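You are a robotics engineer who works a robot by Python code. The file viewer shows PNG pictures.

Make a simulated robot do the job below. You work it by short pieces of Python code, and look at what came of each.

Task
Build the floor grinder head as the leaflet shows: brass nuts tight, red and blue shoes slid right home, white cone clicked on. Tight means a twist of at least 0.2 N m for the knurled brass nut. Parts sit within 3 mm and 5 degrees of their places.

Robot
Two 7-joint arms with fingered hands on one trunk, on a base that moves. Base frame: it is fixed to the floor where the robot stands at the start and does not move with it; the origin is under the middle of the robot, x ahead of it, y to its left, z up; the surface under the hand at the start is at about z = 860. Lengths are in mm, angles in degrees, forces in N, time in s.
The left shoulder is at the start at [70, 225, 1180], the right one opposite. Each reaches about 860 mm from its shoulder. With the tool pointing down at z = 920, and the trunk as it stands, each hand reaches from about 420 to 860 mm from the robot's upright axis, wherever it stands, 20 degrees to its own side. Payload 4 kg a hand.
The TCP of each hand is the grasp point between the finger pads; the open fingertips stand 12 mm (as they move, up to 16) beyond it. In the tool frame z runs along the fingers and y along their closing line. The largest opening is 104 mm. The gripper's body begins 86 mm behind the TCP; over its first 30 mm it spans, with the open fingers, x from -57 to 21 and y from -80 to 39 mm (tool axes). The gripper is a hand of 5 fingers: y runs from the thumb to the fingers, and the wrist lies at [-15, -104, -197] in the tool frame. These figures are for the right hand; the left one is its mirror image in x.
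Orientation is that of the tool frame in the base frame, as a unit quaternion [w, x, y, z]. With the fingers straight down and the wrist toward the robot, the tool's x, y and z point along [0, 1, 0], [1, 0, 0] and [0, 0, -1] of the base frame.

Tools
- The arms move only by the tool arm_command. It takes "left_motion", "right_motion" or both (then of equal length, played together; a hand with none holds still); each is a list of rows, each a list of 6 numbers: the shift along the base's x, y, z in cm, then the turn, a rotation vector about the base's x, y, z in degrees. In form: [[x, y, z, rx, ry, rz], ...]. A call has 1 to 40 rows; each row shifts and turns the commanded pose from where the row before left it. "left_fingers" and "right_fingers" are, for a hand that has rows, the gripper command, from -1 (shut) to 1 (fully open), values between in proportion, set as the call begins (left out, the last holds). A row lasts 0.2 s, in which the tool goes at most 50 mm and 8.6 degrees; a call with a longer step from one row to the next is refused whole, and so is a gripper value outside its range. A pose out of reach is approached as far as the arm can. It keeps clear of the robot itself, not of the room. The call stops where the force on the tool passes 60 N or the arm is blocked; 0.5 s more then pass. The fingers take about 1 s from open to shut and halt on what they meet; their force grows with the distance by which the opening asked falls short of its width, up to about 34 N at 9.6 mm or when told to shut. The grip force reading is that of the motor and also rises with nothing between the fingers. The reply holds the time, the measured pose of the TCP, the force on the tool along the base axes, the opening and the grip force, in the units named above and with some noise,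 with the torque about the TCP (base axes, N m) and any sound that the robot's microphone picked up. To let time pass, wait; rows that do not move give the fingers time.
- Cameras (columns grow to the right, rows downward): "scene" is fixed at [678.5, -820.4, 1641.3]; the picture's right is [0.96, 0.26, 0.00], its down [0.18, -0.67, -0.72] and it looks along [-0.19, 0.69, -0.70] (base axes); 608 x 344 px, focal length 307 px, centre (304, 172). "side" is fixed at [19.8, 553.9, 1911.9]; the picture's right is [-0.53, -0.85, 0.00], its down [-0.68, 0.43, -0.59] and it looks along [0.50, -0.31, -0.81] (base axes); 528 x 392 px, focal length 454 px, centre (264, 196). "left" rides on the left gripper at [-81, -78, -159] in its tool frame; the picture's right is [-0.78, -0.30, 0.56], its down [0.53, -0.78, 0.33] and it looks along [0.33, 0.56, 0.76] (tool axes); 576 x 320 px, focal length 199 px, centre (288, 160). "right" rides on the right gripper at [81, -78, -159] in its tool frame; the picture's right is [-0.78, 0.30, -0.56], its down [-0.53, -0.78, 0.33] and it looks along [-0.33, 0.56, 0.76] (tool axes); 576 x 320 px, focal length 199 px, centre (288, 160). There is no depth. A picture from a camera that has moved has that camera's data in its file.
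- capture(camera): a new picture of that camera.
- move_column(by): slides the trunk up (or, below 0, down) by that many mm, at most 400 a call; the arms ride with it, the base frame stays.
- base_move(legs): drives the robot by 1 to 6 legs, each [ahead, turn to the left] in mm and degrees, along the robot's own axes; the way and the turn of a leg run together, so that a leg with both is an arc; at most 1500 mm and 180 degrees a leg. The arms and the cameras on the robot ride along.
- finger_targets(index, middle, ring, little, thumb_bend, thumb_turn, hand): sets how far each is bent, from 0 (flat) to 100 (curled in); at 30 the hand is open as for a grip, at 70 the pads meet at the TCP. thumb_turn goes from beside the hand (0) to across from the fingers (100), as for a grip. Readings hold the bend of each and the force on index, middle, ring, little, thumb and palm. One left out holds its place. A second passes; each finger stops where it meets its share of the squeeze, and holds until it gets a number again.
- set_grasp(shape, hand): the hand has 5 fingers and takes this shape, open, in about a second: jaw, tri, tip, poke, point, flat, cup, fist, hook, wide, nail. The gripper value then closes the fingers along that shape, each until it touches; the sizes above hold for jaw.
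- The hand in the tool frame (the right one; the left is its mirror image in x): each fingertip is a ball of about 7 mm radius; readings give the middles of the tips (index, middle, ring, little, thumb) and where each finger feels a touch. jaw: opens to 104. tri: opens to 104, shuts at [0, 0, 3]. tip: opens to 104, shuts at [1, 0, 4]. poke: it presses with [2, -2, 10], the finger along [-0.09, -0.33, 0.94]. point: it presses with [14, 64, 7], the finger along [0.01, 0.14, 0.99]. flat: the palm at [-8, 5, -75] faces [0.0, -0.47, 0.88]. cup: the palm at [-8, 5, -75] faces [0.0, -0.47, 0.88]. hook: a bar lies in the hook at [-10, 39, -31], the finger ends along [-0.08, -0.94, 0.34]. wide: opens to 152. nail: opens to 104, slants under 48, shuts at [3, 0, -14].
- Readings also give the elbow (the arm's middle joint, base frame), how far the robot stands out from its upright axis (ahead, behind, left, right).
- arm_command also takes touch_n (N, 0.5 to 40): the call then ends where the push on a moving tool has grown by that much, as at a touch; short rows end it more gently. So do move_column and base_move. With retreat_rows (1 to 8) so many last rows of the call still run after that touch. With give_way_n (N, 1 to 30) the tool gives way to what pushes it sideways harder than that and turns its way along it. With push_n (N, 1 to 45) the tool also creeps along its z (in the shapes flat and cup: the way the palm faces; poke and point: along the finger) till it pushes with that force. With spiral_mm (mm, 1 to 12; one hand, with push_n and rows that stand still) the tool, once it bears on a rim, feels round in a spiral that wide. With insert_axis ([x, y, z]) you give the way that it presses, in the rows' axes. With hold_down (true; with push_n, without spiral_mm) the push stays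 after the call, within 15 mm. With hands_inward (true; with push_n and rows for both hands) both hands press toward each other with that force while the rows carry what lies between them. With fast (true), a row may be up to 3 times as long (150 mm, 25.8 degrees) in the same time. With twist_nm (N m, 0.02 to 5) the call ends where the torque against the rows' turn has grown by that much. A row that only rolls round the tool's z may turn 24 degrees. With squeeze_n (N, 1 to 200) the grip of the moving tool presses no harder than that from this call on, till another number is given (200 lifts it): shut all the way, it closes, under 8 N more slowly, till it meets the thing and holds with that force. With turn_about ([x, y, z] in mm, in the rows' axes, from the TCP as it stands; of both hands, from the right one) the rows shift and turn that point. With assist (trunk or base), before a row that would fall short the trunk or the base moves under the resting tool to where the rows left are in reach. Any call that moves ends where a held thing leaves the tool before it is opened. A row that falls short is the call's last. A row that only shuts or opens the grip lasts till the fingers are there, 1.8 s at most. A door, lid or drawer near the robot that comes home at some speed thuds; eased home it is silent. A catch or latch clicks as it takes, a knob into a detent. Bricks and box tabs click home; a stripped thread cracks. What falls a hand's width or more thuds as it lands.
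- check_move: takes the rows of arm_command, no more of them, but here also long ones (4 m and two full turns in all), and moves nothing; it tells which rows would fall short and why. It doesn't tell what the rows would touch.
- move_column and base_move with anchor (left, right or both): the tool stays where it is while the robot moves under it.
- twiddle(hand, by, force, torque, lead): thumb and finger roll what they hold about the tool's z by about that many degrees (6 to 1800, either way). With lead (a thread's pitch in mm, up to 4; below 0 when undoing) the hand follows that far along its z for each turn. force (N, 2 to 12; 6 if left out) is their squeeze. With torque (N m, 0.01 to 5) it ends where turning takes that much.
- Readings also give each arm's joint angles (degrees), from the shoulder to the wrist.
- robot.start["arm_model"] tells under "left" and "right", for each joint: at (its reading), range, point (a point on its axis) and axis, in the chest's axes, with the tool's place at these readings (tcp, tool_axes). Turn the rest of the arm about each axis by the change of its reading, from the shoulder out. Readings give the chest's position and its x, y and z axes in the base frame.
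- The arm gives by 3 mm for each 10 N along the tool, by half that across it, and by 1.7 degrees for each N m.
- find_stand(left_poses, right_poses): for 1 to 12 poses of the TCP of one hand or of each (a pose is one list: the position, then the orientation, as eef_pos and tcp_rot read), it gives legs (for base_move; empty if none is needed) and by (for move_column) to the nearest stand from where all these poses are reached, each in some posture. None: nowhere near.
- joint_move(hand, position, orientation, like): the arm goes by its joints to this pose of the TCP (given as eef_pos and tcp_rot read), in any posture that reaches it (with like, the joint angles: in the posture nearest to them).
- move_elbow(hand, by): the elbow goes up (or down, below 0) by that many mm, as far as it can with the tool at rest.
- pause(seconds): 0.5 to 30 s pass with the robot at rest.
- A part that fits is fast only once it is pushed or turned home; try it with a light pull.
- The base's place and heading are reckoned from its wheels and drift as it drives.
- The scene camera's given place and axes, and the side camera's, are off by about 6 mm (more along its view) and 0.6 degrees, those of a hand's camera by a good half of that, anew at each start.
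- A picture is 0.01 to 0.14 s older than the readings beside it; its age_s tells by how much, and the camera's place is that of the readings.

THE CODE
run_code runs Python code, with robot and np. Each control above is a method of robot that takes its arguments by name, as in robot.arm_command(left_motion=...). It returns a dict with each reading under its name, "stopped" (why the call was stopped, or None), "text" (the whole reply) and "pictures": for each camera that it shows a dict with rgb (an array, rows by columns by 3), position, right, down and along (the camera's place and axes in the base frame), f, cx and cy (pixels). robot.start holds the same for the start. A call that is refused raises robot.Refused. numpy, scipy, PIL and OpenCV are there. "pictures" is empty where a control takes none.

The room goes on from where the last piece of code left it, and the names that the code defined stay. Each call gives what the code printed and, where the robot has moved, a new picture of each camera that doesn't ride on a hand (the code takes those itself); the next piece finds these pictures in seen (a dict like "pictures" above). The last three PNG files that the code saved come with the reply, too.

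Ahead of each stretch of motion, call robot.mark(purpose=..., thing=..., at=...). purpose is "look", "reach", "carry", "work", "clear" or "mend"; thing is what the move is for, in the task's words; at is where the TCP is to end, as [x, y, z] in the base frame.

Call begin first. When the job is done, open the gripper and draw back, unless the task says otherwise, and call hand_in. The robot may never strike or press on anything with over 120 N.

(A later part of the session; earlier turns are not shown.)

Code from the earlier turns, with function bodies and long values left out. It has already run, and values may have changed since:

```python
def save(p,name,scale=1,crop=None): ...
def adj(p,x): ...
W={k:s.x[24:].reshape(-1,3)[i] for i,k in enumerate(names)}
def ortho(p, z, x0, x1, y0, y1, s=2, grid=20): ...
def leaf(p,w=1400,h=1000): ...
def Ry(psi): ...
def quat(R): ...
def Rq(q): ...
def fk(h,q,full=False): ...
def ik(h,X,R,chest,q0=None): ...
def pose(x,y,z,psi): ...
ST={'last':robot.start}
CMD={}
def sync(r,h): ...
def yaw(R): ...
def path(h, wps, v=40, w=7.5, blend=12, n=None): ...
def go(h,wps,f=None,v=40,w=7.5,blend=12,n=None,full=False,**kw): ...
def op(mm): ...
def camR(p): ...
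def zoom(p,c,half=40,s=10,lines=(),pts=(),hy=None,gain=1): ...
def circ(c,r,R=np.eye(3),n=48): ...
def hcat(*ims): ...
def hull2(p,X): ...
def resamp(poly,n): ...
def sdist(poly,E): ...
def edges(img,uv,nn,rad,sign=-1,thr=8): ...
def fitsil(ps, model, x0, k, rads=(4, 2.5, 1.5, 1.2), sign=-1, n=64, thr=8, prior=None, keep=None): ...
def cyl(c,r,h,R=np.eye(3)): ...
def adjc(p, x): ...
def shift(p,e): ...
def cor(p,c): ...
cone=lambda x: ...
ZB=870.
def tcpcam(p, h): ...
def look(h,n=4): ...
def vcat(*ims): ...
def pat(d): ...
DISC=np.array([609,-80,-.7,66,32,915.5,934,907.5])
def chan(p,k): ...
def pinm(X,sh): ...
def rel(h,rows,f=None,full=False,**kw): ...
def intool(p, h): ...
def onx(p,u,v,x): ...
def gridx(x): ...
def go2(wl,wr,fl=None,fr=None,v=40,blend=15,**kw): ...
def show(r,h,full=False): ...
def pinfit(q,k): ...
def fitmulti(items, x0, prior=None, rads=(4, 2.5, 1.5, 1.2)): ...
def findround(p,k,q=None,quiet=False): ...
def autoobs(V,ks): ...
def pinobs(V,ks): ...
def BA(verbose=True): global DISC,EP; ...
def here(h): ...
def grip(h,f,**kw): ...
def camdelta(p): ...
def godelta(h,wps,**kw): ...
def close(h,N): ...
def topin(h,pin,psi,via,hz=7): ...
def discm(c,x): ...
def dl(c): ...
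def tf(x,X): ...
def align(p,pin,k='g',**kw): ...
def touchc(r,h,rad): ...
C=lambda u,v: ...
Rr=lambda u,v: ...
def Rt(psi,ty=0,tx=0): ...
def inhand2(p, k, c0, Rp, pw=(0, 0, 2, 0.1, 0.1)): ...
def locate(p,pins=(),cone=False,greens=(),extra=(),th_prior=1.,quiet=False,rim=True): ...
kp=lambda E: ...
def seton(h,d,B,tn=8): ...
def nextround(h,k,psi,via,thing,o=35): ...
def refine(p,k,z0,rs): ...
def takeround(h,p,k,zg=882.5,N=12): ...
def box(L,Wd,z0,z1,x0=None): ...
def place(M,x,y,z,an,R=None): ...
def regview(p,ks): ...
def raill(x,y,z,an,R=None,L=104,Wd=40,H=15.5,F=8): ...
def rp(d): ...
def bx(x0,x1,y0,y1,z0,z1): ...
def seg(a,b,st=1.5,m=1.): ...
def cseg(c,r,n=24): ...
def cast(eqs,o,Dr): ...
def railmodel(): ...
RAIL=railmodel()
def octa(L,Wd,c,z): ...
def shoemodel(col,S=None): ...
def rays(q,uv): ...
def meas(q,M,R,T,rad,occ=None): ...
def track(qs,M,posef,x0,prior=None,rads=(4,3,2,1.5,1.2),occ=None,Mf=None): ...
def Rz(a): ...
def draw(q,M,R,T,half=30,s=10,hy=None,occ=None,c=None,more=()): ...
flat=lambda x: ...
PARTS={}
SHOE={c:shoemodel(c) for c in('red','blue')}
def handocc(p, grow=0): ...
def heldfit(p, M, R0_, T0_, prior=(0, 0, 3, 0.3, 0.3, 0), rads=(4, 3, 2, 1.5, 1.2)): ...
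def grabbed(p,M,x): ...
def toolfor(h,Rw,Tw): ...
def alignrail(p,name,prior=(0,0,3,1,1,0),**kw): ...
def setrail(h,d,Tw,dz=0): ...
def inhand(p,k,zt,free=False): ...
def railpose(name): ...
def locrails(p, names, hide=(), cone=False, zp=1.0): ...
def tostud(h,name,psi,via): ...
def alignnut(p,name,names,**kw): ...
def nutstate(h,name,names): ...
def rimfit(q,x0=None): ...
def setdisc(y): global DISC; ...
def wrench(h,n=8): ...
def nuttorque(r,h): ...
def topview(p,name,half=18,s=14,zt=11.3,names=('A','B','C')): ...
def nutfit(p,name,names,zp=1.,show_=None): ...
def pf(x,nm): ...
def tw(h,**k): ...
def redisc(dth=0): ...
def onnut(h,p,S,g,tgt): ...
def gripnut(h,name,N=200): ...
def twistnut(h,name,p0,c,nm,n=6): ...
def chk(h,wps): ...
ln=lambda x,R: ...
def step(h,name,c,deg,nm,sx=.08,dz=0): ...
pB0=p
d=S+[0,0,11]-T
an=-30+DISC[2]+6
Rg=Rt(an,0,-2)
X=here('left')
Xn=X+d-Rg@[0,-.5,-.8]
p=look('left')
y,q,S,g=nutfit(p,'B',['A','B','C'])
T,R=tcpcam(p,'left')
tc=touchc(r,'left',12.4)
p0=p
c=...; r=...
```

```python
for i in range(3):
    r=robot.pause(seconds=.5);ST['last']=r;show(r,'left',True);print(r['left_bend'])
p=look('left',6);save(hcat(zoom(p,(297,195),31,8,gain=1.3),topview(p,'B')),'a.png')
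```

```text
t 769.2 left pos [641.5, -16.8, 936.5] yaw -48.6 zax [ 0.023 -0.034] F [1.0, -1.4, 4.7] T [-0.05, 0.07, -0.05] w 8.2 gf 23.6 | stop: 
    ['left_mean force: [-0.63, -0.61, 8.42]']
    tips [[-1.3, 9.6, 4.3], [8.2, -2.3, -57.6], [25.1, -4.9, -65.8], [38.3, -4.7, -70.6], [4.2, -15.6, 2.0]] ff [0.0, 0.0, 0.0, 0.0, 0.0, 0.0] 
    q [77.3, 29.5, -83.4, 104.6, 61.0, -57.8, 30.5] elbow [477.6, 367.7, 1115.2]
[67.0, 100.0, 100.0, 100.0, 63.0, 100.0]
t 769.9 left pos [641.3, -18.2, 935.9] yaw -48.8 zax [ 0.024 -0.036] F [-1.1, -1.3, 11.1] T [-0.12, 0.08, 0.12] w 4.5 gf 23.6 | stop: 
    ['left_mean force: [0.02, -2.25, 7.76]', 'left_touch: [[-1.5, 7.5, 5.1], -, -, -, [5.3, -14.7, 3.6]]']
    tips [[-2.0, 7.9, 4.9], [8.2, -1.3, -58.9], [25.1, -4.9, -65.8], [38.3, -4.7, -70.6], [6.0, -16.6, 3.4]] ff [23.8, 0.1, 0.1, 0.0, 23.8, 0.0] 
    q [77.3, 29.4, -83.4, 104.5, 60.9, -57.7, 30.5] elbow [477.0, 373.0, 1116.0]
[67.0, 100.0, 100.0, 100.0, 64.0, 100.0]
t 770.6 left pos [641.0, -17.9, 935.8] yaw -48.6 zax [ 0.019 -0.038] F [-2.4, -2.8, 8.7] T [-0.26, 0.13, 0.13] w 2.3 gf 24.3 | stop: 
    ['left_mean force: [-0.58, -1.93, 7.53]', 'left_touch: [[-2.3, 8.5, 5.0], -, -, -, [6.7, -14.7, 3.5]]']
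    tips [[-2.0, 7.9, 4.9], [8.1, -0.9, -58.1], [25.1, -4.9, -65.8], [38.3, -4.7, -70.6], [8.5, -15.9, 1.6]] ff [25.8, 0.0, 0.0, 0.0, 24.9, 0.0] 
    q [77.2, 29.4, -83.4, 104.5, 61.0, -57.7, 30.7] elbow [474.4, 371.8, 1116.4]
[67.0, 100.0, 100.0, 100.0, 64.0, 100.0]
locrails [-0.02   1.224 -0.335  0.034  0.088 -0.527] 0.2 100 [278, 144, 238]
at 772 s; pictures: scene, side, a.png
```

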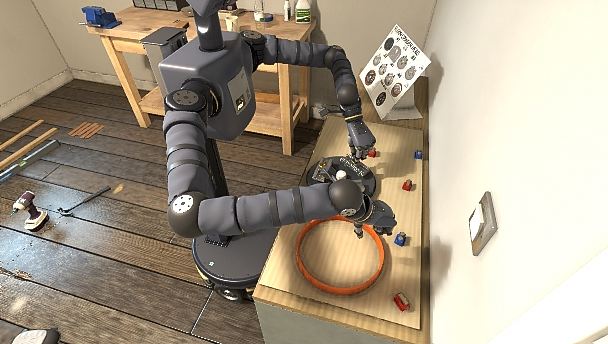

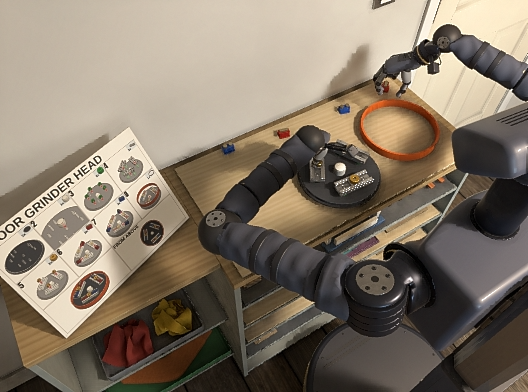

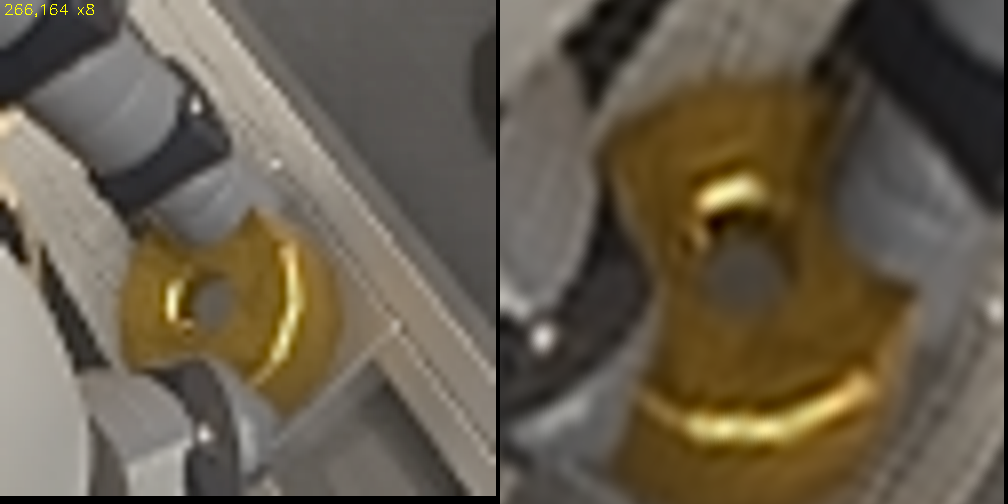

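```python
print([k for k in robot.start])
print(ST['last']['text'])
ps=[look('left',1) for i in range(2)]
save(hcat(*[topview(p_,'B') for p_ in ps]),'a.png')
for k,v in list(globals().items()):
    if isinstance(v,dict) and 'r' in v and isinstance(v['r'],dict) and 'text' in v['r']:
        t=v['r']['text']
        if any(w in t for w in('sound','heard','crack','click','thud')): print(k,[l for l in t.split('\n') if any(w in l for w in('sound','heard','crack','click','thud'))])
```

```text
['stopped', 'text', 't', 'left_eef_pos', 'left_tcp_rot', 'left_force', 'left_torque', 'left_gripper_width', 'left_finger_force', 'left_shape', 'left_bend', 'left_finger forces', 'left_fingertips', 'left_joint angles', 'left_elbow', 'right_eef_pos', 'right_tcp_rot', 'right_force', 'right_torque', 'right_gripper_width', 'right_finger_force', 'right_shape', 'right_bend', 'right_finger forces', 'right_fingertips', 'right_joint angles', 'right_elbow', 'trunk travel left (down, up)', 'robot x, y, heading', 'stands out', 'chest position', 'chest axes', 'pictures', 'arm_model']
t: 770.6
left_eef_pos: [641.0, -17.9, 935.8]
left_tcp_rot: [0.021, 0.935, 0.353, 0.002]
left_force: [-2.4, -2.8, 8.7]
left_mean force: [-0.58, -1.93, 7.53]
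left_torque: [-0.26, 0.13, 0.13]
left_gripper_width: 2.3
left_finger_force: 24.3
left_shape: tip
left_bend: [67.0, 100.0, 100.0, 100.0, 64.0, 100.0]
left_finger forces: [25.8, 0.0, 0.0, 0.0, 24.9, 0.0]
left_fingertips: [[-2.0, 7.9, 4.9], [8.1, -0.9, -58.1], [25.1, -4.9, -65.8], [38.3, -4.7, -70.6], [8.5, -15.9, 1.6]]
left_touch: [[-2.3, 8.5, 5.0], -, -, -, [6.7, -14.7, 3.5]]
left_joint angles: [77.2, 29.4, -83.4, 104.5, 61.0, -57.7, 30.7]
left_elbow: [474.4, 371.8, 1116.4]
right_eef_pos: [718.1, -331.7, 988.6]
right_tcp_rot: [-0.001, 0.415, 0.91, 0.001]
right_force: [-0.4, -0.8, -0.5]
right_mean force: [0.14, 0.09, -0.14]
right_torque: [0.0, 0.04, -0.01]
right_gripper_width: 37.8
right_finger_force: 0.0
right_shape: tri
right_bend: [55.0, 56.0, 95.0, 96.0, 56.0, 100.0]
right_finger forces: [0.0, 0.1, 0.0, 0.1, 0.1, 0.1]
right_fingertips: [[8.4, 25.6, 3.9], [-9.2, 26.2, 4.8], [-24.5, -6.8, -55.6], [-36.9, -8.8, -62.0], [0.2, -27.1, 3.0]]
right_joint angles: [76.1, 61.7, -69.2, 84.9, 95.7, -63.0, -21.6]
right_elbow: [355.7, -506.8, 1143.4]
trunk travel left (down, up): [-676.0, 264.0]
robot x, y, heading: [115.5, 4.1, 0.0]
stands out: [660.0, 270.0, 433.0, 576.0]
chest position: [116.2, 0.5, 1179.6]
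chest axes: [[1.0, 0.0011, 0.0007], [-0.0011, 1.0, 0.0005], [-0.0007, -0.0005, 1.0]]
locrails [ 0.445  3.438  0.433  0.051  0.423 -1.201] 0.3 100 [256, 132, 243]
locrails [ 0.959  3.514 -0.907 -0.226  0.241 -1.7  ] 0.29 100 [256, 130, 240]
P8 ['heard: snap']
at 775 s; pictures: a.png
```

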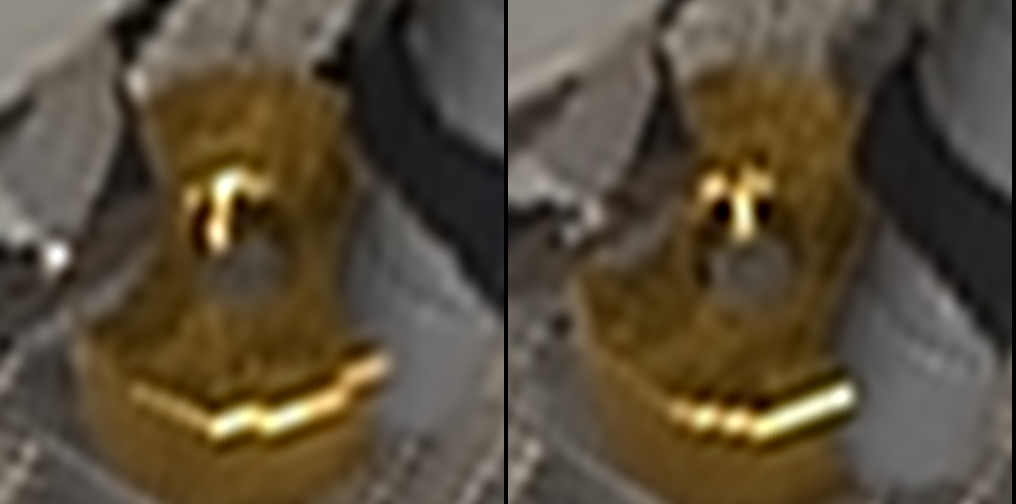

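```python
r=rel('left',[[0,0,1.5],[0,0,1.5],[0,0,1.5],[0,0,0],[0,0,0]],f=op(36),squeeze_n=12,full=True)
redisc(-1.5)
p=look('left',6);y,q,S,g=nutfit(p,'B',['A','B','C'])
save(hcat(zoom(q,S+[0,0,10],63,4,gain=1.4),topview(p,'B')),'a.png')
```

```text
t 776.7 left pos [641.4, -16.4, 935.7] yaw -48.8 zax [ 0.019 -0.027] F [-0.2, -0.3, 0.6] T [-0.01, -0.01, -0.02] w 47.1 gf 0.1 | stop: 
    ['left_mean force: [-0.43, -0.62, 2.15]', 'left_touch: [[-2.7, 28.4, 12.0], -, -, -, -]']
    tips [[0.8, 27.1, 3.4], [8.1, -4.0, -46.6], [24.8, -6.8, -56.6], [35.7, -8.2, -62.0], [-3.3, -30.9, 3.5]] ff [0.9, 0.1, 0.0, 0.0, 0.0, 0.1] 
    q [77.3, 29.4, -83.5, 104.6, 61.0, -58.1, 30.5] elbow [474.4, 371.8, 1116.4]
(array([607.718, -64.411]), 0.15, [87]) (array([607.818, -64.734]), 0.15, [124])
[607.785 -64.628  -5.039]
locrails [ 0.117  0.026  0.321  0.024  0.285 -0.232] 0.28 98 [258, 115, 243]
gap 0.39 (0.42, [63]) nut top in tool [ 6.556 -1.198  1.014]
locrails [ 0.117  0.026  0.321  0.024  0.285 -0.232] 0.28 98 [258, 115, 243]
at 777 s; pictures: scene, side, a.png
```

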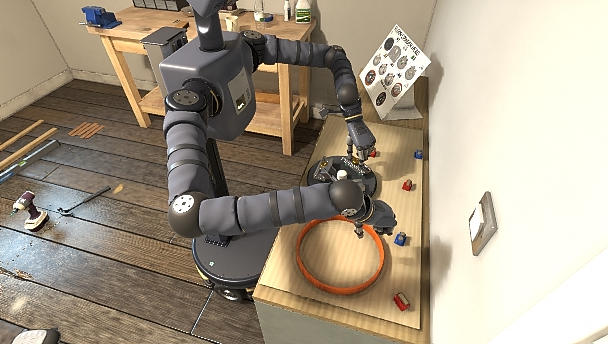

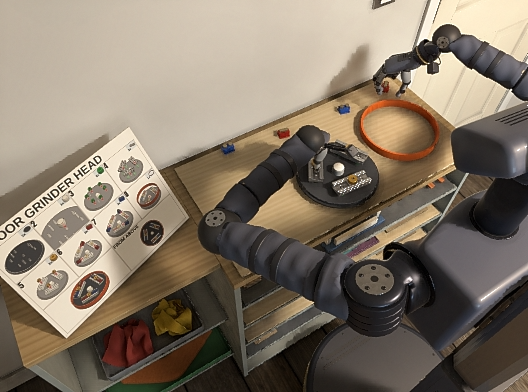

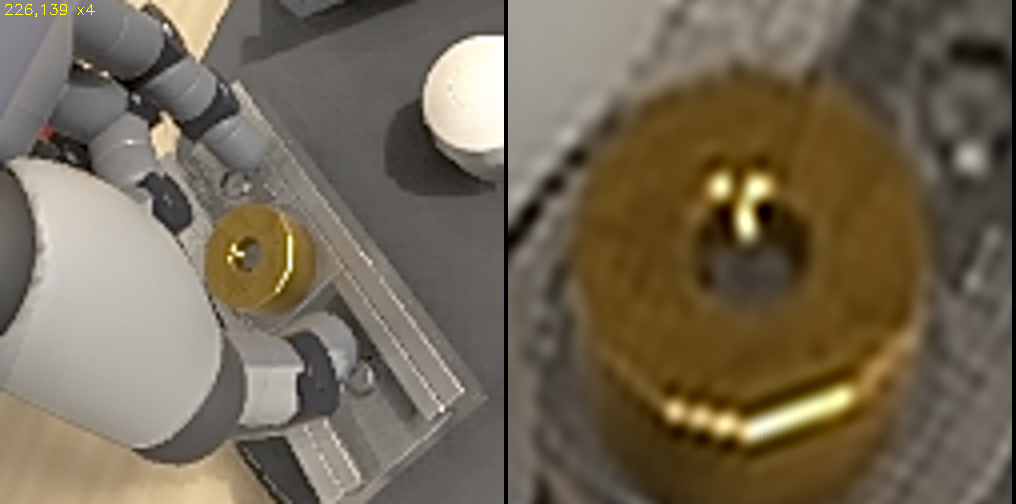

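```python
robot.mark(purpose='mend',thing='brass nut',at=[645.,-10.,934.])
sync(ST['last'],'left');T,R=tcpcam(p,'left');d=S+[0,0,11]-T
an=-30+DISC[2]+7;Rg=Rt(an,0,-2);X=here('left');Xn=X+d-Rg@[0,-.5,-.8]
r=go('left',[((X[0],X[1],X[2]+5),None),((Xn[0],Xn[1],X[2]+5),Rg)],v=12,blend=2,f=op(34),full=True)
p=look('left',6);y,q,S,g=nutfit(p,'B',['A','B','C']);pB0=p
r=onnut('left',p,S,0,[0,-.3,-.8])
p=look('left');y,q,S,g=nutfit(p,'B',['A','B','C'])
T,R=tcpcam(p,'left');c=R.T@(S+[0,0,11]-T);print(c)
if abs(c[0])<2 and abs(c[1])<2.5 and c[2]<.5:
    robot.mark(purpose='work',thing='brass nut',at=[645.,-10.,934.])
    ok,p0,c=gripnut('left','B',13)
    tz,p1,c,r=step('left','B',c,12,.3,sx=0,dz=-.5)
    save(hcat(topview(p0,'B'),topview(p1,'B')),'a.png')
```

```text
t 778.3 left pos [645.5, -11.4, 941.2] yaw -27.6 zax [ 0.031 -0.016] F [-0.8, 0.4, 1.3] T [-0.01, -0.01, -0.04] w 33.0 gf 0.0 | stop: 
    tips [[0.3, 24.1, 3.5], [8.1, -4.0, -46.6], [25.0, -7.2, -55.5], [35.7, -8.2, -62.0], [-0.6, -24.7, 2.9]] ff [0.0, 0.1, 0.0, 0.1, 0.0, 0.1] 
    q [76.6, 26.5, -82.6, 108.2, 47.2, -71.8, 56.7] elbow [482.5, 352.8, 1112.8]
locrails [-0.288  0.232  0.145  0.099  0.07   0.562] 0.33 80 [276, 165, 288]
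gap 1.03 (0.34, [51]) nut top in tool [ 0.636 -1.455  6.218]
t 779.3 left pos [646.6, -9.5, 934.0] yaw -27.7 zax [ 0.032 -0.018] F [0.6, -1.7, 3.1] T [-0.05, -0.06, -0.05] w 32.9 gf 0.1 | stop: 
    ['left_touch: [[4.9, 25.7, 11.0], -, -, -, -]']
    tips [[0.3, 24.1, 3.5], [8.1, -4.0, -46.6], [25.0, -7.2, -55.5], [35.7, -8.2, -62.0], [-0.6, -24.7, 2.9]] ff [3.3, 0.1, 0.0, 0.0, 0.0, 0.1] 
    q [76.2, 26.8, -83.7, 108.1, 46.3, -70.6, 57.0] elbow [480.3, 356.1, 1109.7]
locrails [-1.704  0.512 -1.7   -0.28   0.16  -0.166] 0.35 72 [272, 144, 284]
gap 0.68 (0.29, [55]) nut top in tool [-0.225 -0.245  0.71 ]
[-0.224 -0.269  1.389]
at 779 s; pictures: scene, side
```

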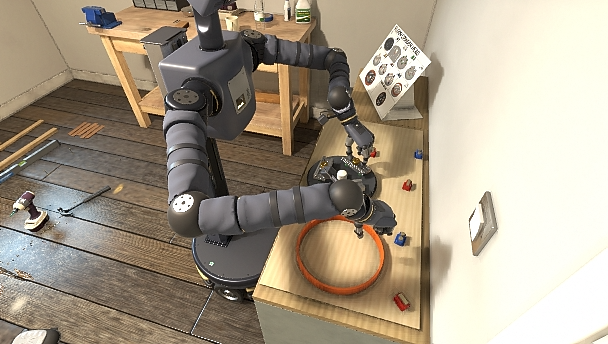

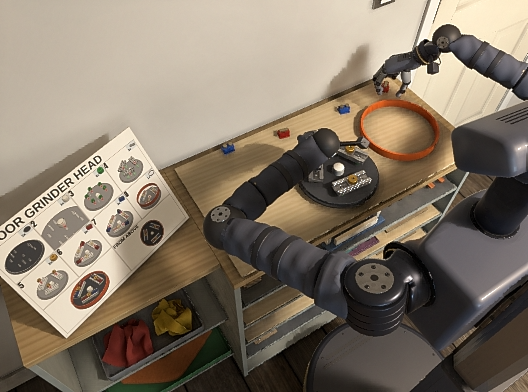

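```python
p=look('left',10)
def raw(p,name='B',half=21,s=12):
    T,R=tcpcam(p,p['h']);return zoom(p,(297,198),half,s,gain=1.2)
save(vcat(hcat(raw(p0),raw(p)),hcat(topview(pB0,'B'),topview(p,'B'))),'a.png')
print(p0['r']['t'])
for i in range(2): nutfit(look('left',4),'B',['A','B','C'])
y,q,RP,occ=locrails(p,['A','B','C'],hide=[cyl([*W['Ps1'][:2],942],12.5,19)])
save(draw(q,RAIL,*RP['B'],70,7,65,occ=occ,c=(305,200)),'b.png')
```

```text
locrails [-0.288  0.232  0.145  0.099  0.07   0.562] 0.33 80 [276, 165, 288]
locrails [-1.702  0.513 -1.699 -0.288  0.151 -0.168] 0.36 72 [271, 145, 285]
765.4
locrails [-1.703  0.515 -1.698 -0.282  0.154 -0.168] 0.36 72 [271, 142, 283]
gap 0.68 (0.28, [55]) nut top in tool [-0.222 -0.244  0.711]
locrails [-1.701  0.512 -1.704 -0.288  0.15  -0.169] 0.35 72 [271, 144, 284]
gap 0.67 (0.28, [55]) nut top in tool [-0.223 -0.243  0.721]
locrails [-1.702  0.513 -1.699 -0.288  0.151 -0.168] 0.36 72 [271, 145, 285]
at 779 s; pictures: a.png, b.png
```

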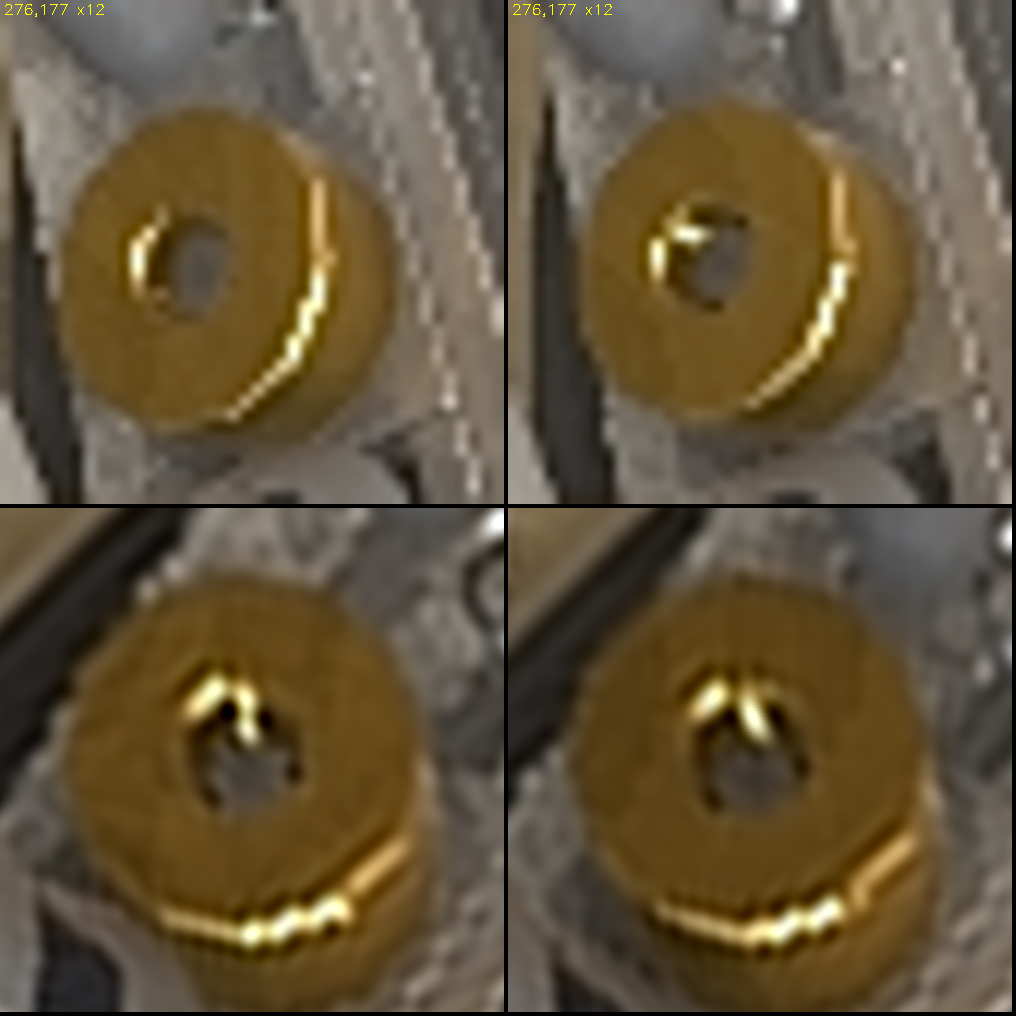

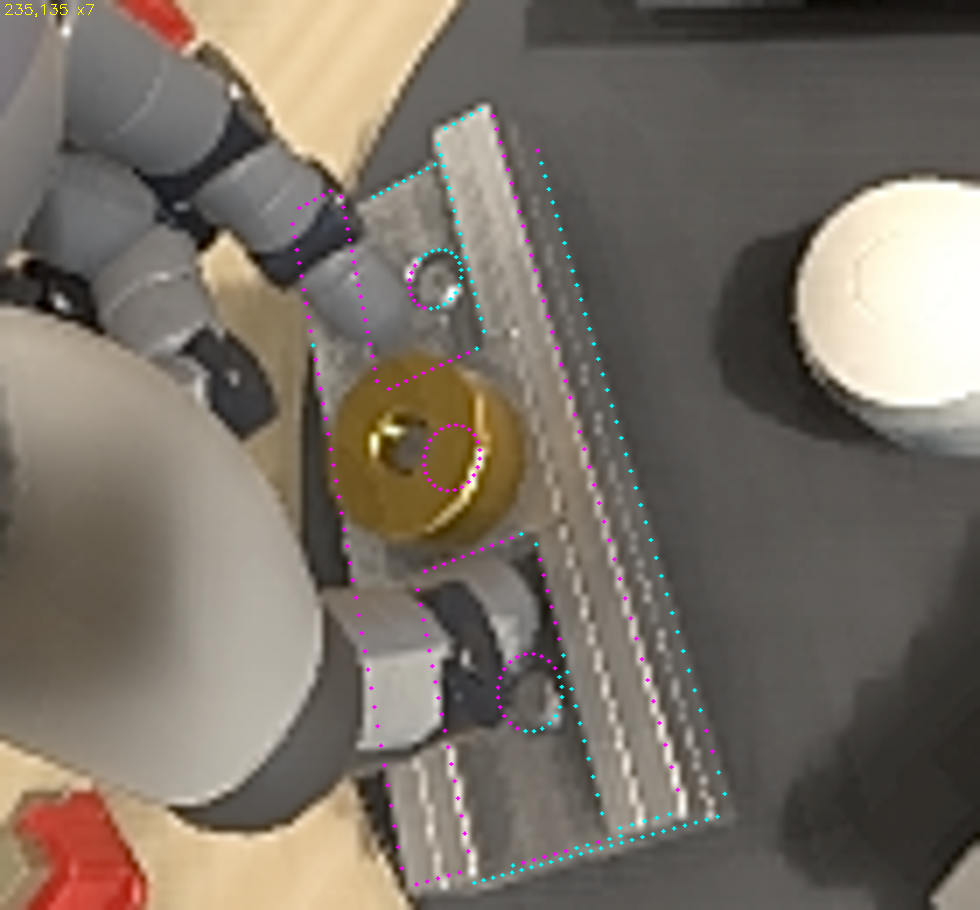

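```python
robot.mark(purpose='work',thing='brass nut',at=[646.,-10.,934.])
r=rel('left',[[-.5,-.7,0,0,0,-3]])
ok,p0,c=gripnut('left','B',12)
if c[2]<1.5 and abs(c[0])<3:
    tz,p1,c,r=step('left','B',c,13,.3,sx=0,dz=-.5)
    save(hcat(topview(p0,'B'),topview(p1,'B')),'a.png')
```

```text
t 780.0 left pos [646.4, -11.2, 933.6] yaw -30.6 zax [ 0.036 -0.019] F [-0.4, 0.1, -0.4] T [-0.02, 0.0, -0.03] w 36.0 gf 0.0 | stop: 
t 781.5 left pos [645.9, -10.7, 933.9] yaw -30.6 zax [ 0.036 -0.019] F [2.0, -0.5, 1.4] T [0.04, 0.03, 0.01] w 20.2 gf 7.6 | stop: 
    ['left_mean force: [0.14, 0.16, 0.21]', 'left_touch: [[-2.7, 11.0, 3.7], -, -, -, [1.5, -14.5, 3.2]]']
    tips [[-1.1, 15.2, 3.8], [8.9, -3.8, -48.4], [23.3, -7.0, -57.8], [37.6, -8.2, -62.8], [0.1, -19.5, 3.9]] ff [6.7, 0.0, 0.1, 0.0, 4.9, 0.1] 
    q [76.2, 27.4, -83.7, 108.0, 47.3, -68.5, 53.9] elbow [479.4, 359.8, 1112.3]
t 782.1 left pos [645.8, -10.8, 933.7] yaw -30.6 zax [ 0.036 -0.019] F [1.8, -0.2, 0.4] T [0.03, 0.01, 0.01] w 20.7 gf 5.8 | stop: 
    ['left_mean force: [1.4, -0.5, 0.15]', 'left_touch: [[-2.9, 10.5, 3.6], -, -, -, [1.3, -13.6, 2.3]]']
    tips [[-1.1, 15.2, 3.8], [8.1, -3.8, -54.3], [24.7, -6.3, -61.4], [37.7, -5.7, -67.2], [0.1, -19.5, 3.9]] ff [6.9, 0.0, 0.0, 0.0, 4.7, 0.1] 
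    q [76.1, 27.4, -83.7, 108.0, 47.3, -68.5, 54.0] elbow [478.6, 357.7, 1109.7]
locrails [-0.548  0.443 -0.723 -0.2    0.165 -0.023] 0.34 74 [271, 136, 272]
gap 0.82 (0.25, [48]) nut top in tool [-0.12  -0.184 -1.217]
t 783.2 left pos [647.5, -9.6, 933.9] yaw -43.7 zax [ 0.03  -0.024] F [0.4, 1.7, 0.4] T [0.01, -0.02, 0.17] w 18.5 gf 12.5 | stop: 
    ['left_touch: [[-1.6, 10.9, 4.4], -, -, -, [-1.6, -15.0, 3.1]]']
    tips [[0.2, 15.3, 3.8], [7.7, -3.1, -58.0], [25.1, -5.2, -65.5], [38.2, -6.0, -70.3], [-3.2, -19.6, 2.6]] ff [12.4, 0.0, 0.1, 0.0, 11.5, 0.1] 
    q [76.7, 29.5, -83.6, 105.5, 56.4, -60.0, 36.7] elbow [475.8, 371.4, 1116.7]
torque about nut 0.174 touch [[-1.6, 10.9, 4.4], [-1.6, -15.0, 3.1]]
locrails [-1.476  0.843 -0.846  0.047  0.245 -0.147] 0.29 103 [255, 143, 240]
gap 0.69 (0.29, [48]) nut top in tool [-1.237 -0.022 -1.393]
nut [-1.238 -0.029 -1.202]
locrails [-0.548  0.443 -0.723 -0.2    0.165 -0.023] 0.34 74 [271, 136, 272]
locrails [-1.476  0.843 -0.846  0.047  0.245 -0.147] 0.29 103 [255, 143, 240]
at 783 s; pictures: scene, side, a.png
```

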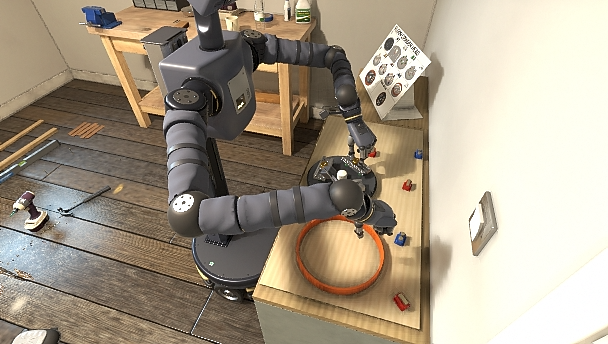

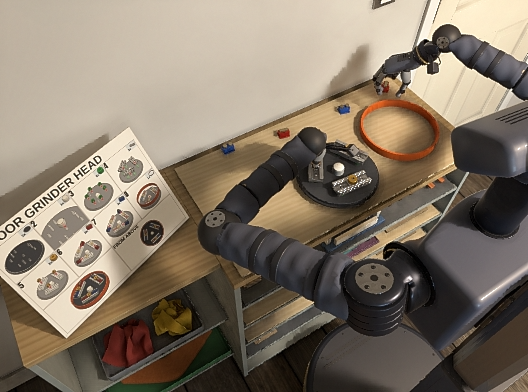

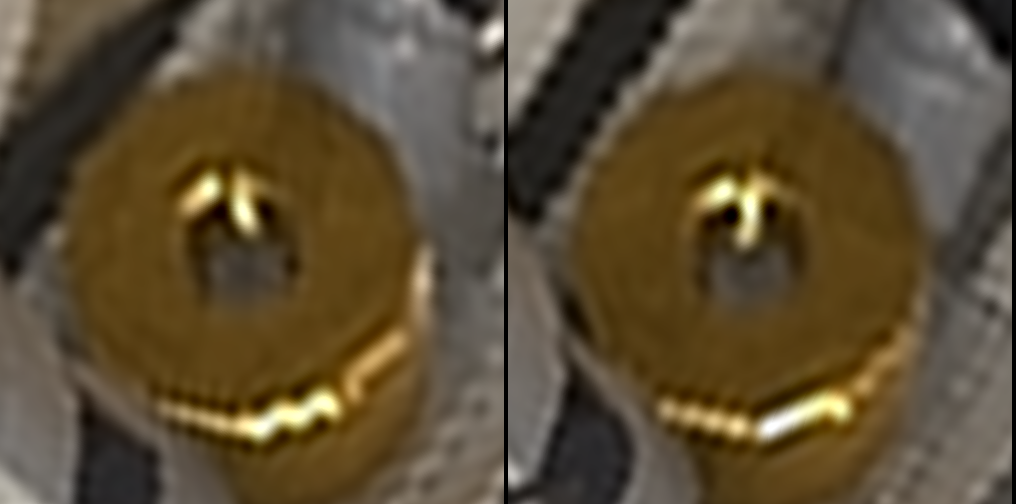

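```python
R=CMD['left'][1];o=R@[c[0],c[1],0]
r=rel('left',[[0,0,-.1,0,0,-3.4]]*3,f=-1,squeeze_n=14,twist_nm=.16,turn_about=[float(o[0]),float(o[1]),0.],full=True);nuttorque(r,'left')
r=robot.pause(seconds=.5);ST['last']=r;show(r,'left',True);nuttorque(r,'left')
p2=look('left',6);nutfit(p2,'B',['A','B','C']);save(hcat(topview(p1,'B'),topview(p2,'B')),'a.png')
```

```text
t 784.2 left pos [645.8, -12.5, 935.6] yaw -53.9 zax [ 0.024 -0.028] F [-0.9, -0.2, 4.2] T [0.1, 0.03, 0.13] w 17.2 gf 14.4 | stop: 
    ['left_touch: [[-3.0, 11.1, 4.2], -, -, -, [1.4, -17.1, 7.6]]']
    tips [[-1.8, 11.5, 3.1], [7.7, -3.1, -58.0], [25.1, -5.2, -65.5], [38.2, -6.0, -70.3], [-1.4, -17.1, 2.8]] ff [12.7, 0.0, 0.0, 0.0, 16.6, 0.1] 
    q [77.2, 30.3, -83.4, 102.8, 65.6, -55.4, 21.7] elbow [473.6, 376.5, 1118.6]
torque about nut 0.128 touch [[-3.0, 11.1, 4.2], [1.4, -17.1, 7.6]]
t 784.7 left pos [645.7, -12.4, 935.6] yaw -53.9 zax [ 0.024 -0.028] F [-0.6, -1.2, 3.9] T [0.03, 0.04, 0.13] w 16.7 gf 13.2 | stop: 
    ['left_mean force: [-1.07, -0.09, 3.32]', 'left_touch: [[-2.3, 10.8, 3.3], -, -, -, [1.6, -17.6, 7.7]]']
    tips [[-1.8, 11.5, 3.1], [7.7, -3.1, -58.0], [25.1, -5.2, -65.5], [38.2, -6.0, -70.3], [-1.4, -17.1, 2.8]] ff [13.8, 0.0, 0.0, 0.0, 15.8, 0.0] 
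    q [77.2, 30.3, -83.4, 102.8, 65.7, -55.4, 21.5] elbow [475.6, 372.5, 1117.6]
torque about nut 0.126 touch [[-2.3, 10.8, 3.3], [1.6, -17.6, 7.7]]
locrails [-0.25  -0.295  0.57   0.09   0.235 -0.161] 0.28 97 [278, 166, 233]
gap 0.49 (0.51, [40]) nut top in tool [0.786 0.159 0.528]
locrails [-1.476  0.843 -0.846  0.047  0.245 -0.147] 0.29 103 [255, 143, 240]
locrails [-0.25  -0.295  0.57   0.09   0.235 -0.161] 0.28 97 [278, 166, 233]
at 785 s; pictures: scene, side, a.png
```

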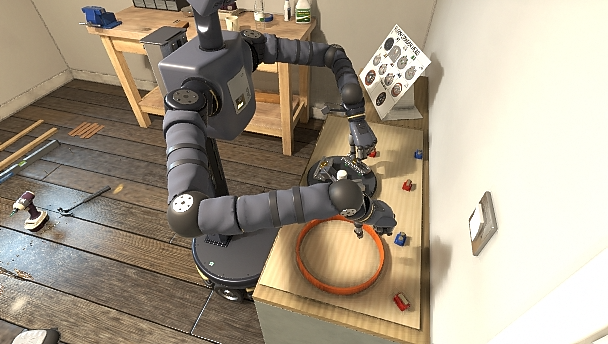

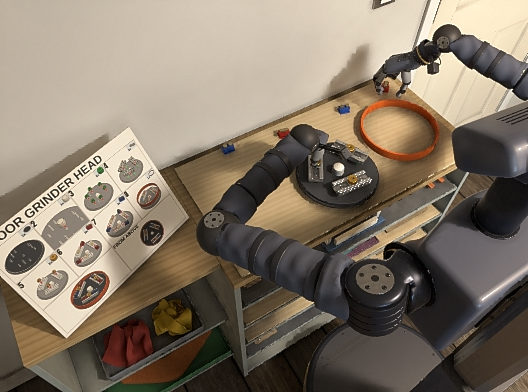

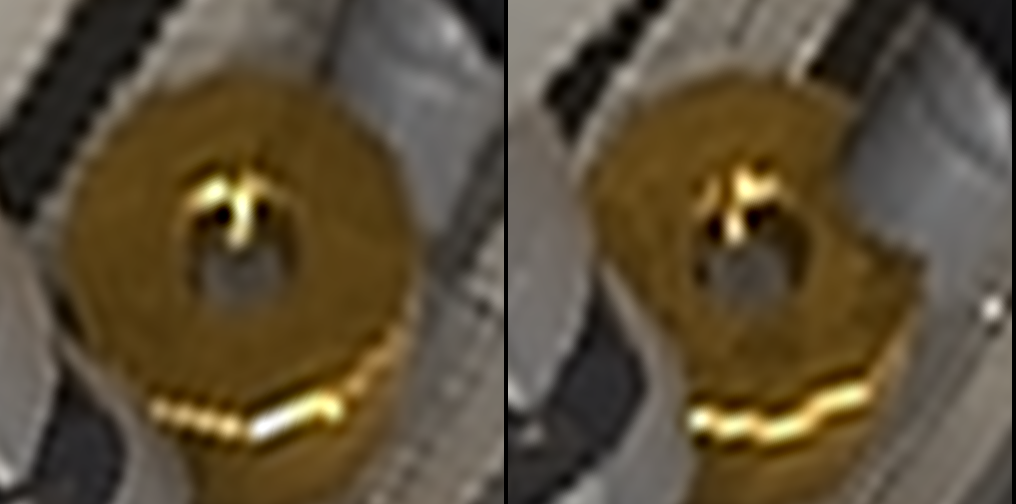

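```python
R=CMD['left'][1];o=R@[0,-.5,0]
r=rel('left',[[0,0,.45,0,0,-3.5]]*4,twist_nm=.2,turn_about=[float(o[0]),float(o[1]),0.],full=True);nuttorque(r,'left')
r=robot.pause(seconds=.5);ST['last']=r;show(r,'left',True);nuttorque(r,'left')
p3=look('left',6);nutfit(p3,'B',['A','B','C']);save(hcat(topview(p2,'B'),topview(p3,'B')),'a.png')
```

```text
t 785.9 left pos [644.8, -12.0, 935.3] yaw -67.5 zax [ 0.009 -0.033] F [-2.5, -0.7, 2.2] T [0.04, 0.14, 0.23] w 15.7 gf 13.7 | stop: 
    ['left_touch: [[-0.6, 10.6, 5.3], -, -, -, [-2.1, -17.7, 9.9]]']
    tips [[-0.9, 10.8, 2.7], [7.8, -3.1, -59.0], [25.1, -5.2, -65.5], [38.2, -6.0, -70.3], [-6.1, -17.7, 2.6]] ff [14.3, 0.0, 0.1, 0.1, 18.7, 0.1] 
    q [78.3, 30.1, -83.3, 97.4, 81.2, -53.0, -1.4] elbow [476.2, 374.9, 1120.0]
torque about nut 0.222 touch [[-0.6, 10.6, 5.3], [-2.1, -17.7, 9.9]]
t 786.4 left pos [644.7, -12.2, 935.3] yaw -67.5 zax [ 0.009 -0.035] F [-2.7, -0.6, 2.2] T [0.05, 0.12, 0.28] w 15.6 gf 14.2 | stop: 
    ['left_mean force: [-2.21, -0.4, 2.14]', 'left_touch: [[-1.0, 11.4, 5.1], -, -, -, [-0.8, -18.5, 9.9]]']
    tips [[-0.9, 10.8, 2.7], [7.8, -3.1, -59.0], [25.1, -5.2, -65.5], [38.2, -6.0, -70.3], [-6.1, -17.7, 2.6]] ff [14.7, 0.0, 0.0, 0.0, 19.3, 0.1] 
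    q [78.3, 30.0, -83.3, 97.4, 81.1, -53.0, -1.2] elbow [476.2, 374.9, 1120.0]
torque about nut 0.272 touch [[-1.0, 11.4, 5.1], [-0.8, -18.5, 9.9]]
locrails [ 0.258 -0.978 -0.033  0.225  0.371 -0.23 ] 0.27 95 [254, 165, 230]
gap 0.36 (0.48, [35]) nut top in tool [0.124 0.141 0.765]
locrails [-0.25  -0.295  0.57   0.09   0.235 -0.161] 0.28 97 [278, 166, 233]
locrails [ 0.258 -0.978 -0.033  0.225  0.371 -0.23 ] 0.27 95 [254, 165, 230]
at 786 s; pictures: scene, side, a.png
```

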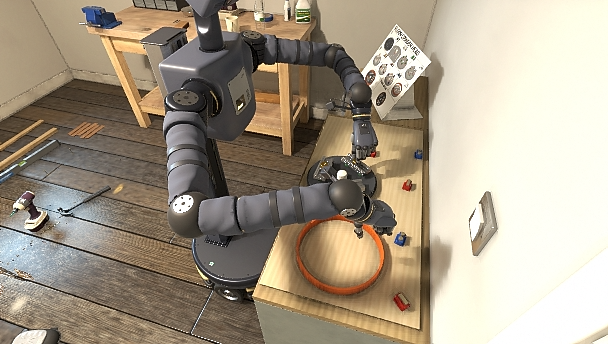

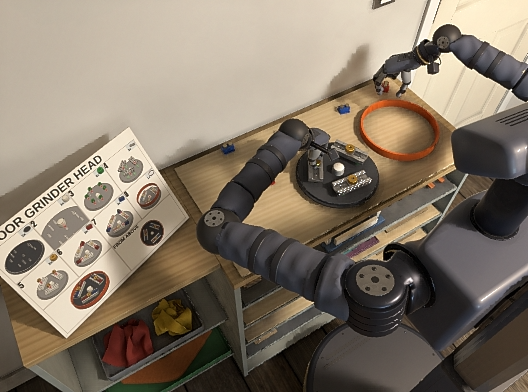

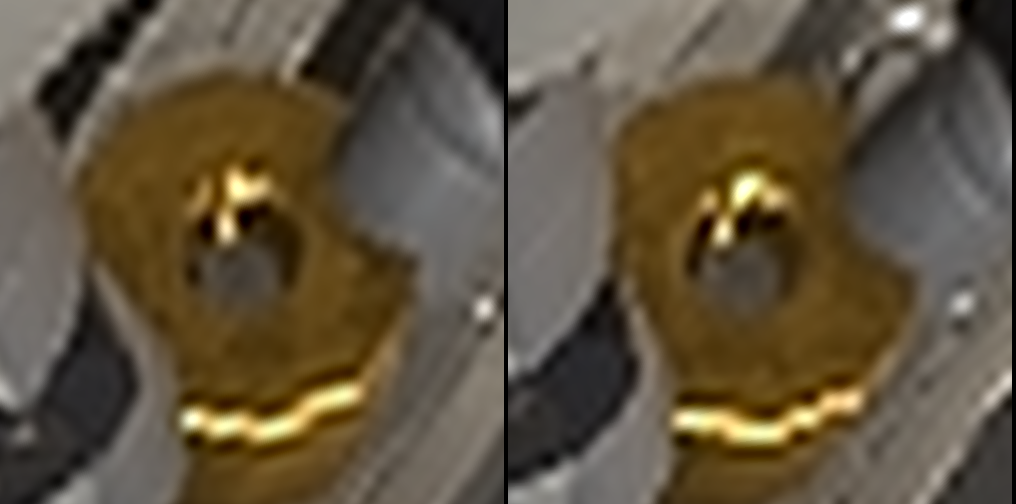

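```python
sync(r,'left');R=CMD['left'][1];o=R@[-1,11,3];ax=R[:,0]*1.3
r=rel('left',[[0,0,.1,ax[0],ax[1],0]]*3+[[0]*6],turn_about=[float(v) for v in o],full=True);nuttorque(r,'left')
p4=look('left',6);nutfit(p4,'B',['A','B','C']);save(hcat(topview(p3,'B'),topview(p4,'B')),'a.png')
```

```text
t 787.4 left pos [645.8, -12.6, 937.1] yaw -67.6 zax [-0.013  0.022] F [-0.6, -3.7, 2.3] T [-0.1, 0.01, 0.14] w 16.5 gf 14.4 | stop: 
    ['left_touch: [[-2.0, 11.1, 5.4], -, -, -, [1.0, -13.7, 2.4]]']
    tips [[-0.9, 10.8, 2.7], [8.6, -2.6, -58.1], [24.5, -4.6, -64.9], [38.2, -6.0, -70.3], [0.9, -16.8, 1.7]] ff [23.0, 0.1, 0.0, 0.0, 13.2, 0.0] 
    q [79.8, 28.1, -84.0, 95.8, 81.9, -56.4, -0.7] elbow [478.3, 365.2, 1128.2]
torque about nut 0.136 touch [[-2.0, 11.1, 5.4], [1.0, -13.7, 2.4]]
locrails [-0.878  0.108 -0.859  0.111  0.445 -0.32 ] 0.28 95 [260, 171, 234]
gap 0.05 (0.39, [40]) nut top in tool [ 1.336 -0.525  2.217]
locrails [ 0.258 -0.978 -0.033  0.225  0.371 -0.23 ] 0.27 95 [254, 165, 230]
locrails [-0.878  0.108 -0.859  0.111  0.445 -0.32 ] 0.28 95 [260, 171, 234]
at 787 s; pictures: scene, side, a.png
```

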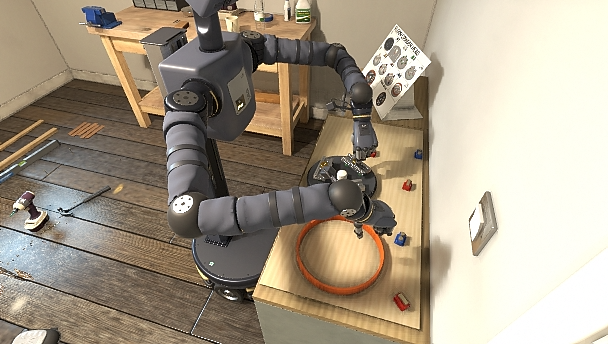

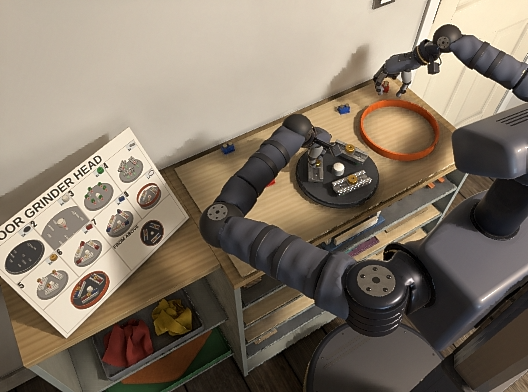

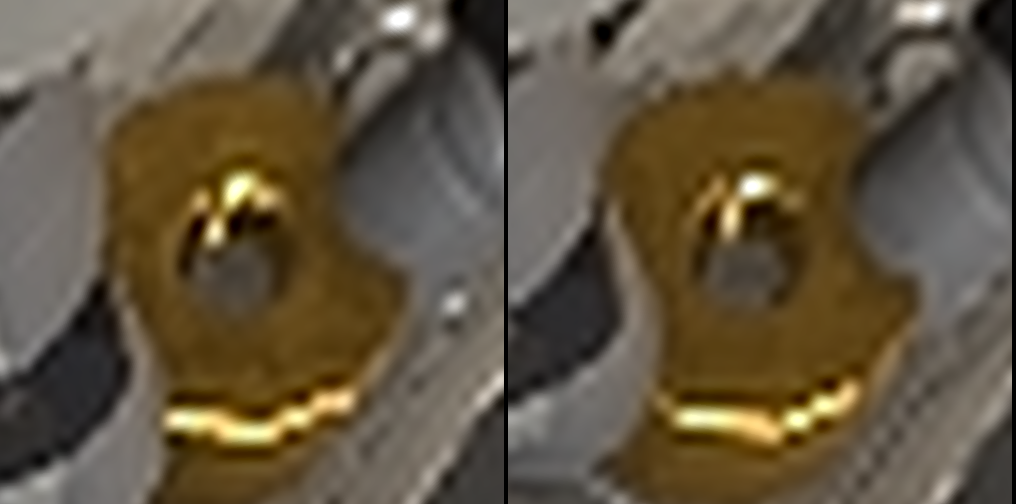

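```python
R=CMD['left'][1];o=R@[1,2,3];ax=R[:,0]*-.7
r=rel('left',[[0,0,-.25,ax[0],ax[1],-2.5]]*2+[[0,0,0,0,0,-3.5]]*4,twist_nm=.17,turn_about=[float(v) for v in o],full=True);nuttorque(r,'left')
r=robot.pause(seconds=.5);ST['last']=r;show(r,'left',True);nuttorque(r,'left')
p5=look('left',6);nutfit(p5,'B',['A','B','C']);save(hcat(topview(p4,'B'),topview(p5,'B')),'a.png')
```

```text
t 789.4 left pos [644.5, -11.5, 935.4] yaw -79.4 zax [0.004 0.   ] F [-0.2, -0.5, 0.5] T [-0.03, -0.01, 0.27] w 16.8 gf 13.8 | stop: stopped in row 5 (left hand): the torque grew by the amount asked; the commanded pose is now the measured one
    ['left_touch: [[-0.7, 12.3, 4.5], -, -, -, [-2.4, -13.9, 3.5]]']
    tips [[-1.4, 12.3, 3.3], [8.3, -2.9, -58.5], [24.5, -4.6, -64.9], [38.2, -6.0, -70.3], [-2.8, -17.1, 2.8]] ff [19.7, 0.0, 0.0, 0.0, 15.9, 0.1] 
    q [78.2, 27.6, -82.1, 91.6, 91.1, -57.1, -19.6] elbow [483.2, 362.7, 1126.1]
torque about nut 0.269 touch [[-0.7, 12.3, 4.5], [-2.4, -13.9, 3.5]]
t 789.9 left pos [644.6, -11.6, 935.5] yaw -79.4 zax [0.004 0.   ] F [0.0, -0.3, 0.5] T [-0.02, -0.02, 0.29] w 16.8 gf 13.8 | stop: 
    ['left_mean force: [-0.6, -0.33, 0.81]', 'left_touch: [[-0.9, 12.4, 4.1], -, -, -, [-1.7, -14.2, 2.5]]']
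    tips [[-1.4, 12.3, 3.3], [8.3, -2.9, -58.5], [24.5, -4.6, -64.9], [38.2, -6.0, -70.3], [-2.8, -17.1, 2.8]] ff [19.2, 0.0, 0.0, 0.0, 16.0, 0.0] 
    q [78.2, 27.6, -82.1, 91.6, 91.1, -57.2, -19.6] elbow [483.2, 362.7, 1126.1]
torque about nut 0.290 touch [[-0.9, 12.4, 4.1], [-1.7, -14.2, 2.5]]
locrails [-1.185 -0.7    0.715 -0.035  0.278 -0.338] 0.27 93 [266, 130, 229]
gap -0.22 (0.45, [39]) nut top in tool [-0.246  0.264  2.618]
locrails [-0.878  0.108 -0.859  0.111  0.445 -0.32 ] 0.28 95 [260, 171, 234]
locrails [-1.185 -0.7    0.715 -0.035  0.278 -0.338] 0.27 93 [266, 130, 229]
at 790 s; pictures: scene, side, a.png
```

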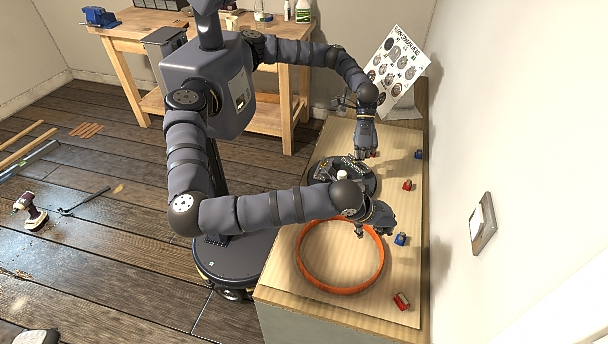

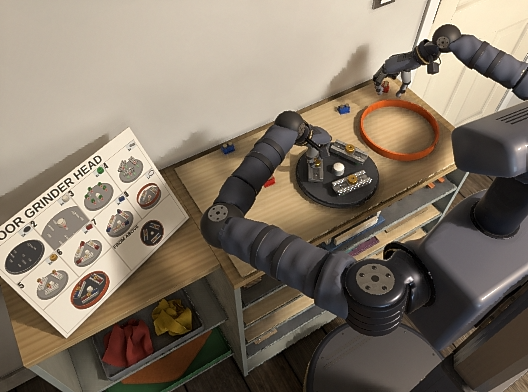

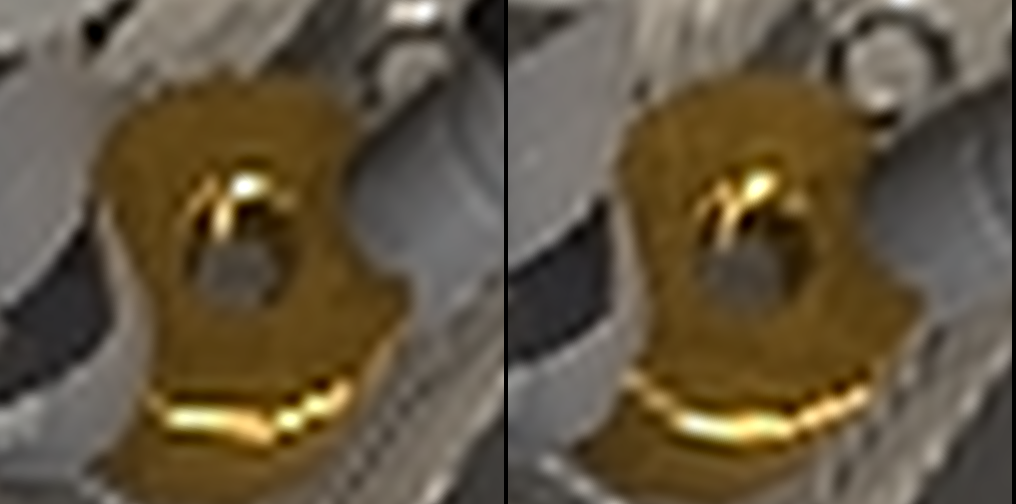

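```python
robot.mark(purpose='clear',thing='brass nut',at=[645.,-12.,970.])
r=grip('left',op(33),squeeze_n=12);X=here('left')
k='red1';x=PARTS[k];psi=x[2]-90
robot.mark(purpose='reach',thing='red shoe',at=[float(x[0]),float(x[1]),889.])
r=go('left',[((X[0],X[1],966),None),((x[0],x[1],955),Rt(psi,0,-2)),((x[0],x[1],915),None)],blend=8,f=op(33))
redisc(-.1)
def findshoe(p,k,zp=30):
    q=cor(p,p['h']);M=SHOE[k[:-1]];pf=lambda x:(Rz(x[2]),np.array([x[0],x[1],ZB+x[3]]))
    x,e,n=track([q],M,pf,[*PARTS[k],0],prior=[0,0,0,zp],occ=handocc(p));T,R=tcpcam(p,p['h'])
    print(k,x,e,n,'in tool',R.T@(pf(x)[1]-T),'camdelta',camdelta(p));return x,q,pf(x)
p=look('left',6);x,q,P=findshoe(p,k);findshoe(p,k,0)
save(hcat(draw(q,SHOE['red'],*P,32,8,occ=handocc(p)),zoom(q,P[1]+[0,0,10],32,8,gain=1.3)),'a.png')
```

```text
t 791.4 left pos [644.4, -11.6, 935.6] yaw -79.9 zax [0.004 0.   ] F [-0.3, -0.5, 0.5] T [0.04, 0.01, 0.04] w 37.5 gf 0.1 | stop: 
    ['left_mean force: [0.32, 0.31, 1.27]', 'left_touch: [-, -, -, -, [-4.3, -28.3, 11.9]]']
    tips [[0.1, 24.9, 2.8], [8.2, -4.4, -48.0], [24.8, -7.0, -57.3], [35.9, -8.2, -63.3], [-1.7, -24.3, 2.9]] ff [0.0, 0.0, 0.0, 0.1, 1.1, 0.0] 
    q [78.2, 27.5, -82.0, 91.4, 91.4, -57.4, -20.3] elbow [482.1, 364.3, 1123.8]
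t 794.7 left pos [696.1, 114.0, 917.3] yaw -3.5 zax [ 0.032 -0.008] F [-0.1, -0.3, -1.3] T [0.0, -0.02, -0.02] w 34.3 gf 0.0 | stop: 
(array([607.752, -64.181]), 0.13, [89]) (array([607.85 , -64.956]), 0.16, [130])
[607.819 -64.709  -5.139]
red1 [695.    116.905  85.435   0.   ] 0.09 [24] in tool [ 2.587 -2.731 47.018] camdelta [ 0.127 -0.504  0.2  ]
red1 [694.457 116.534  85.519   1.344] 0.1 [24] in tool [ 2.175 -3.204 45.659] camdelta [ 0.127 -0.504  0.2  ]
at 795 s; pictures: scene, side, a.png
```

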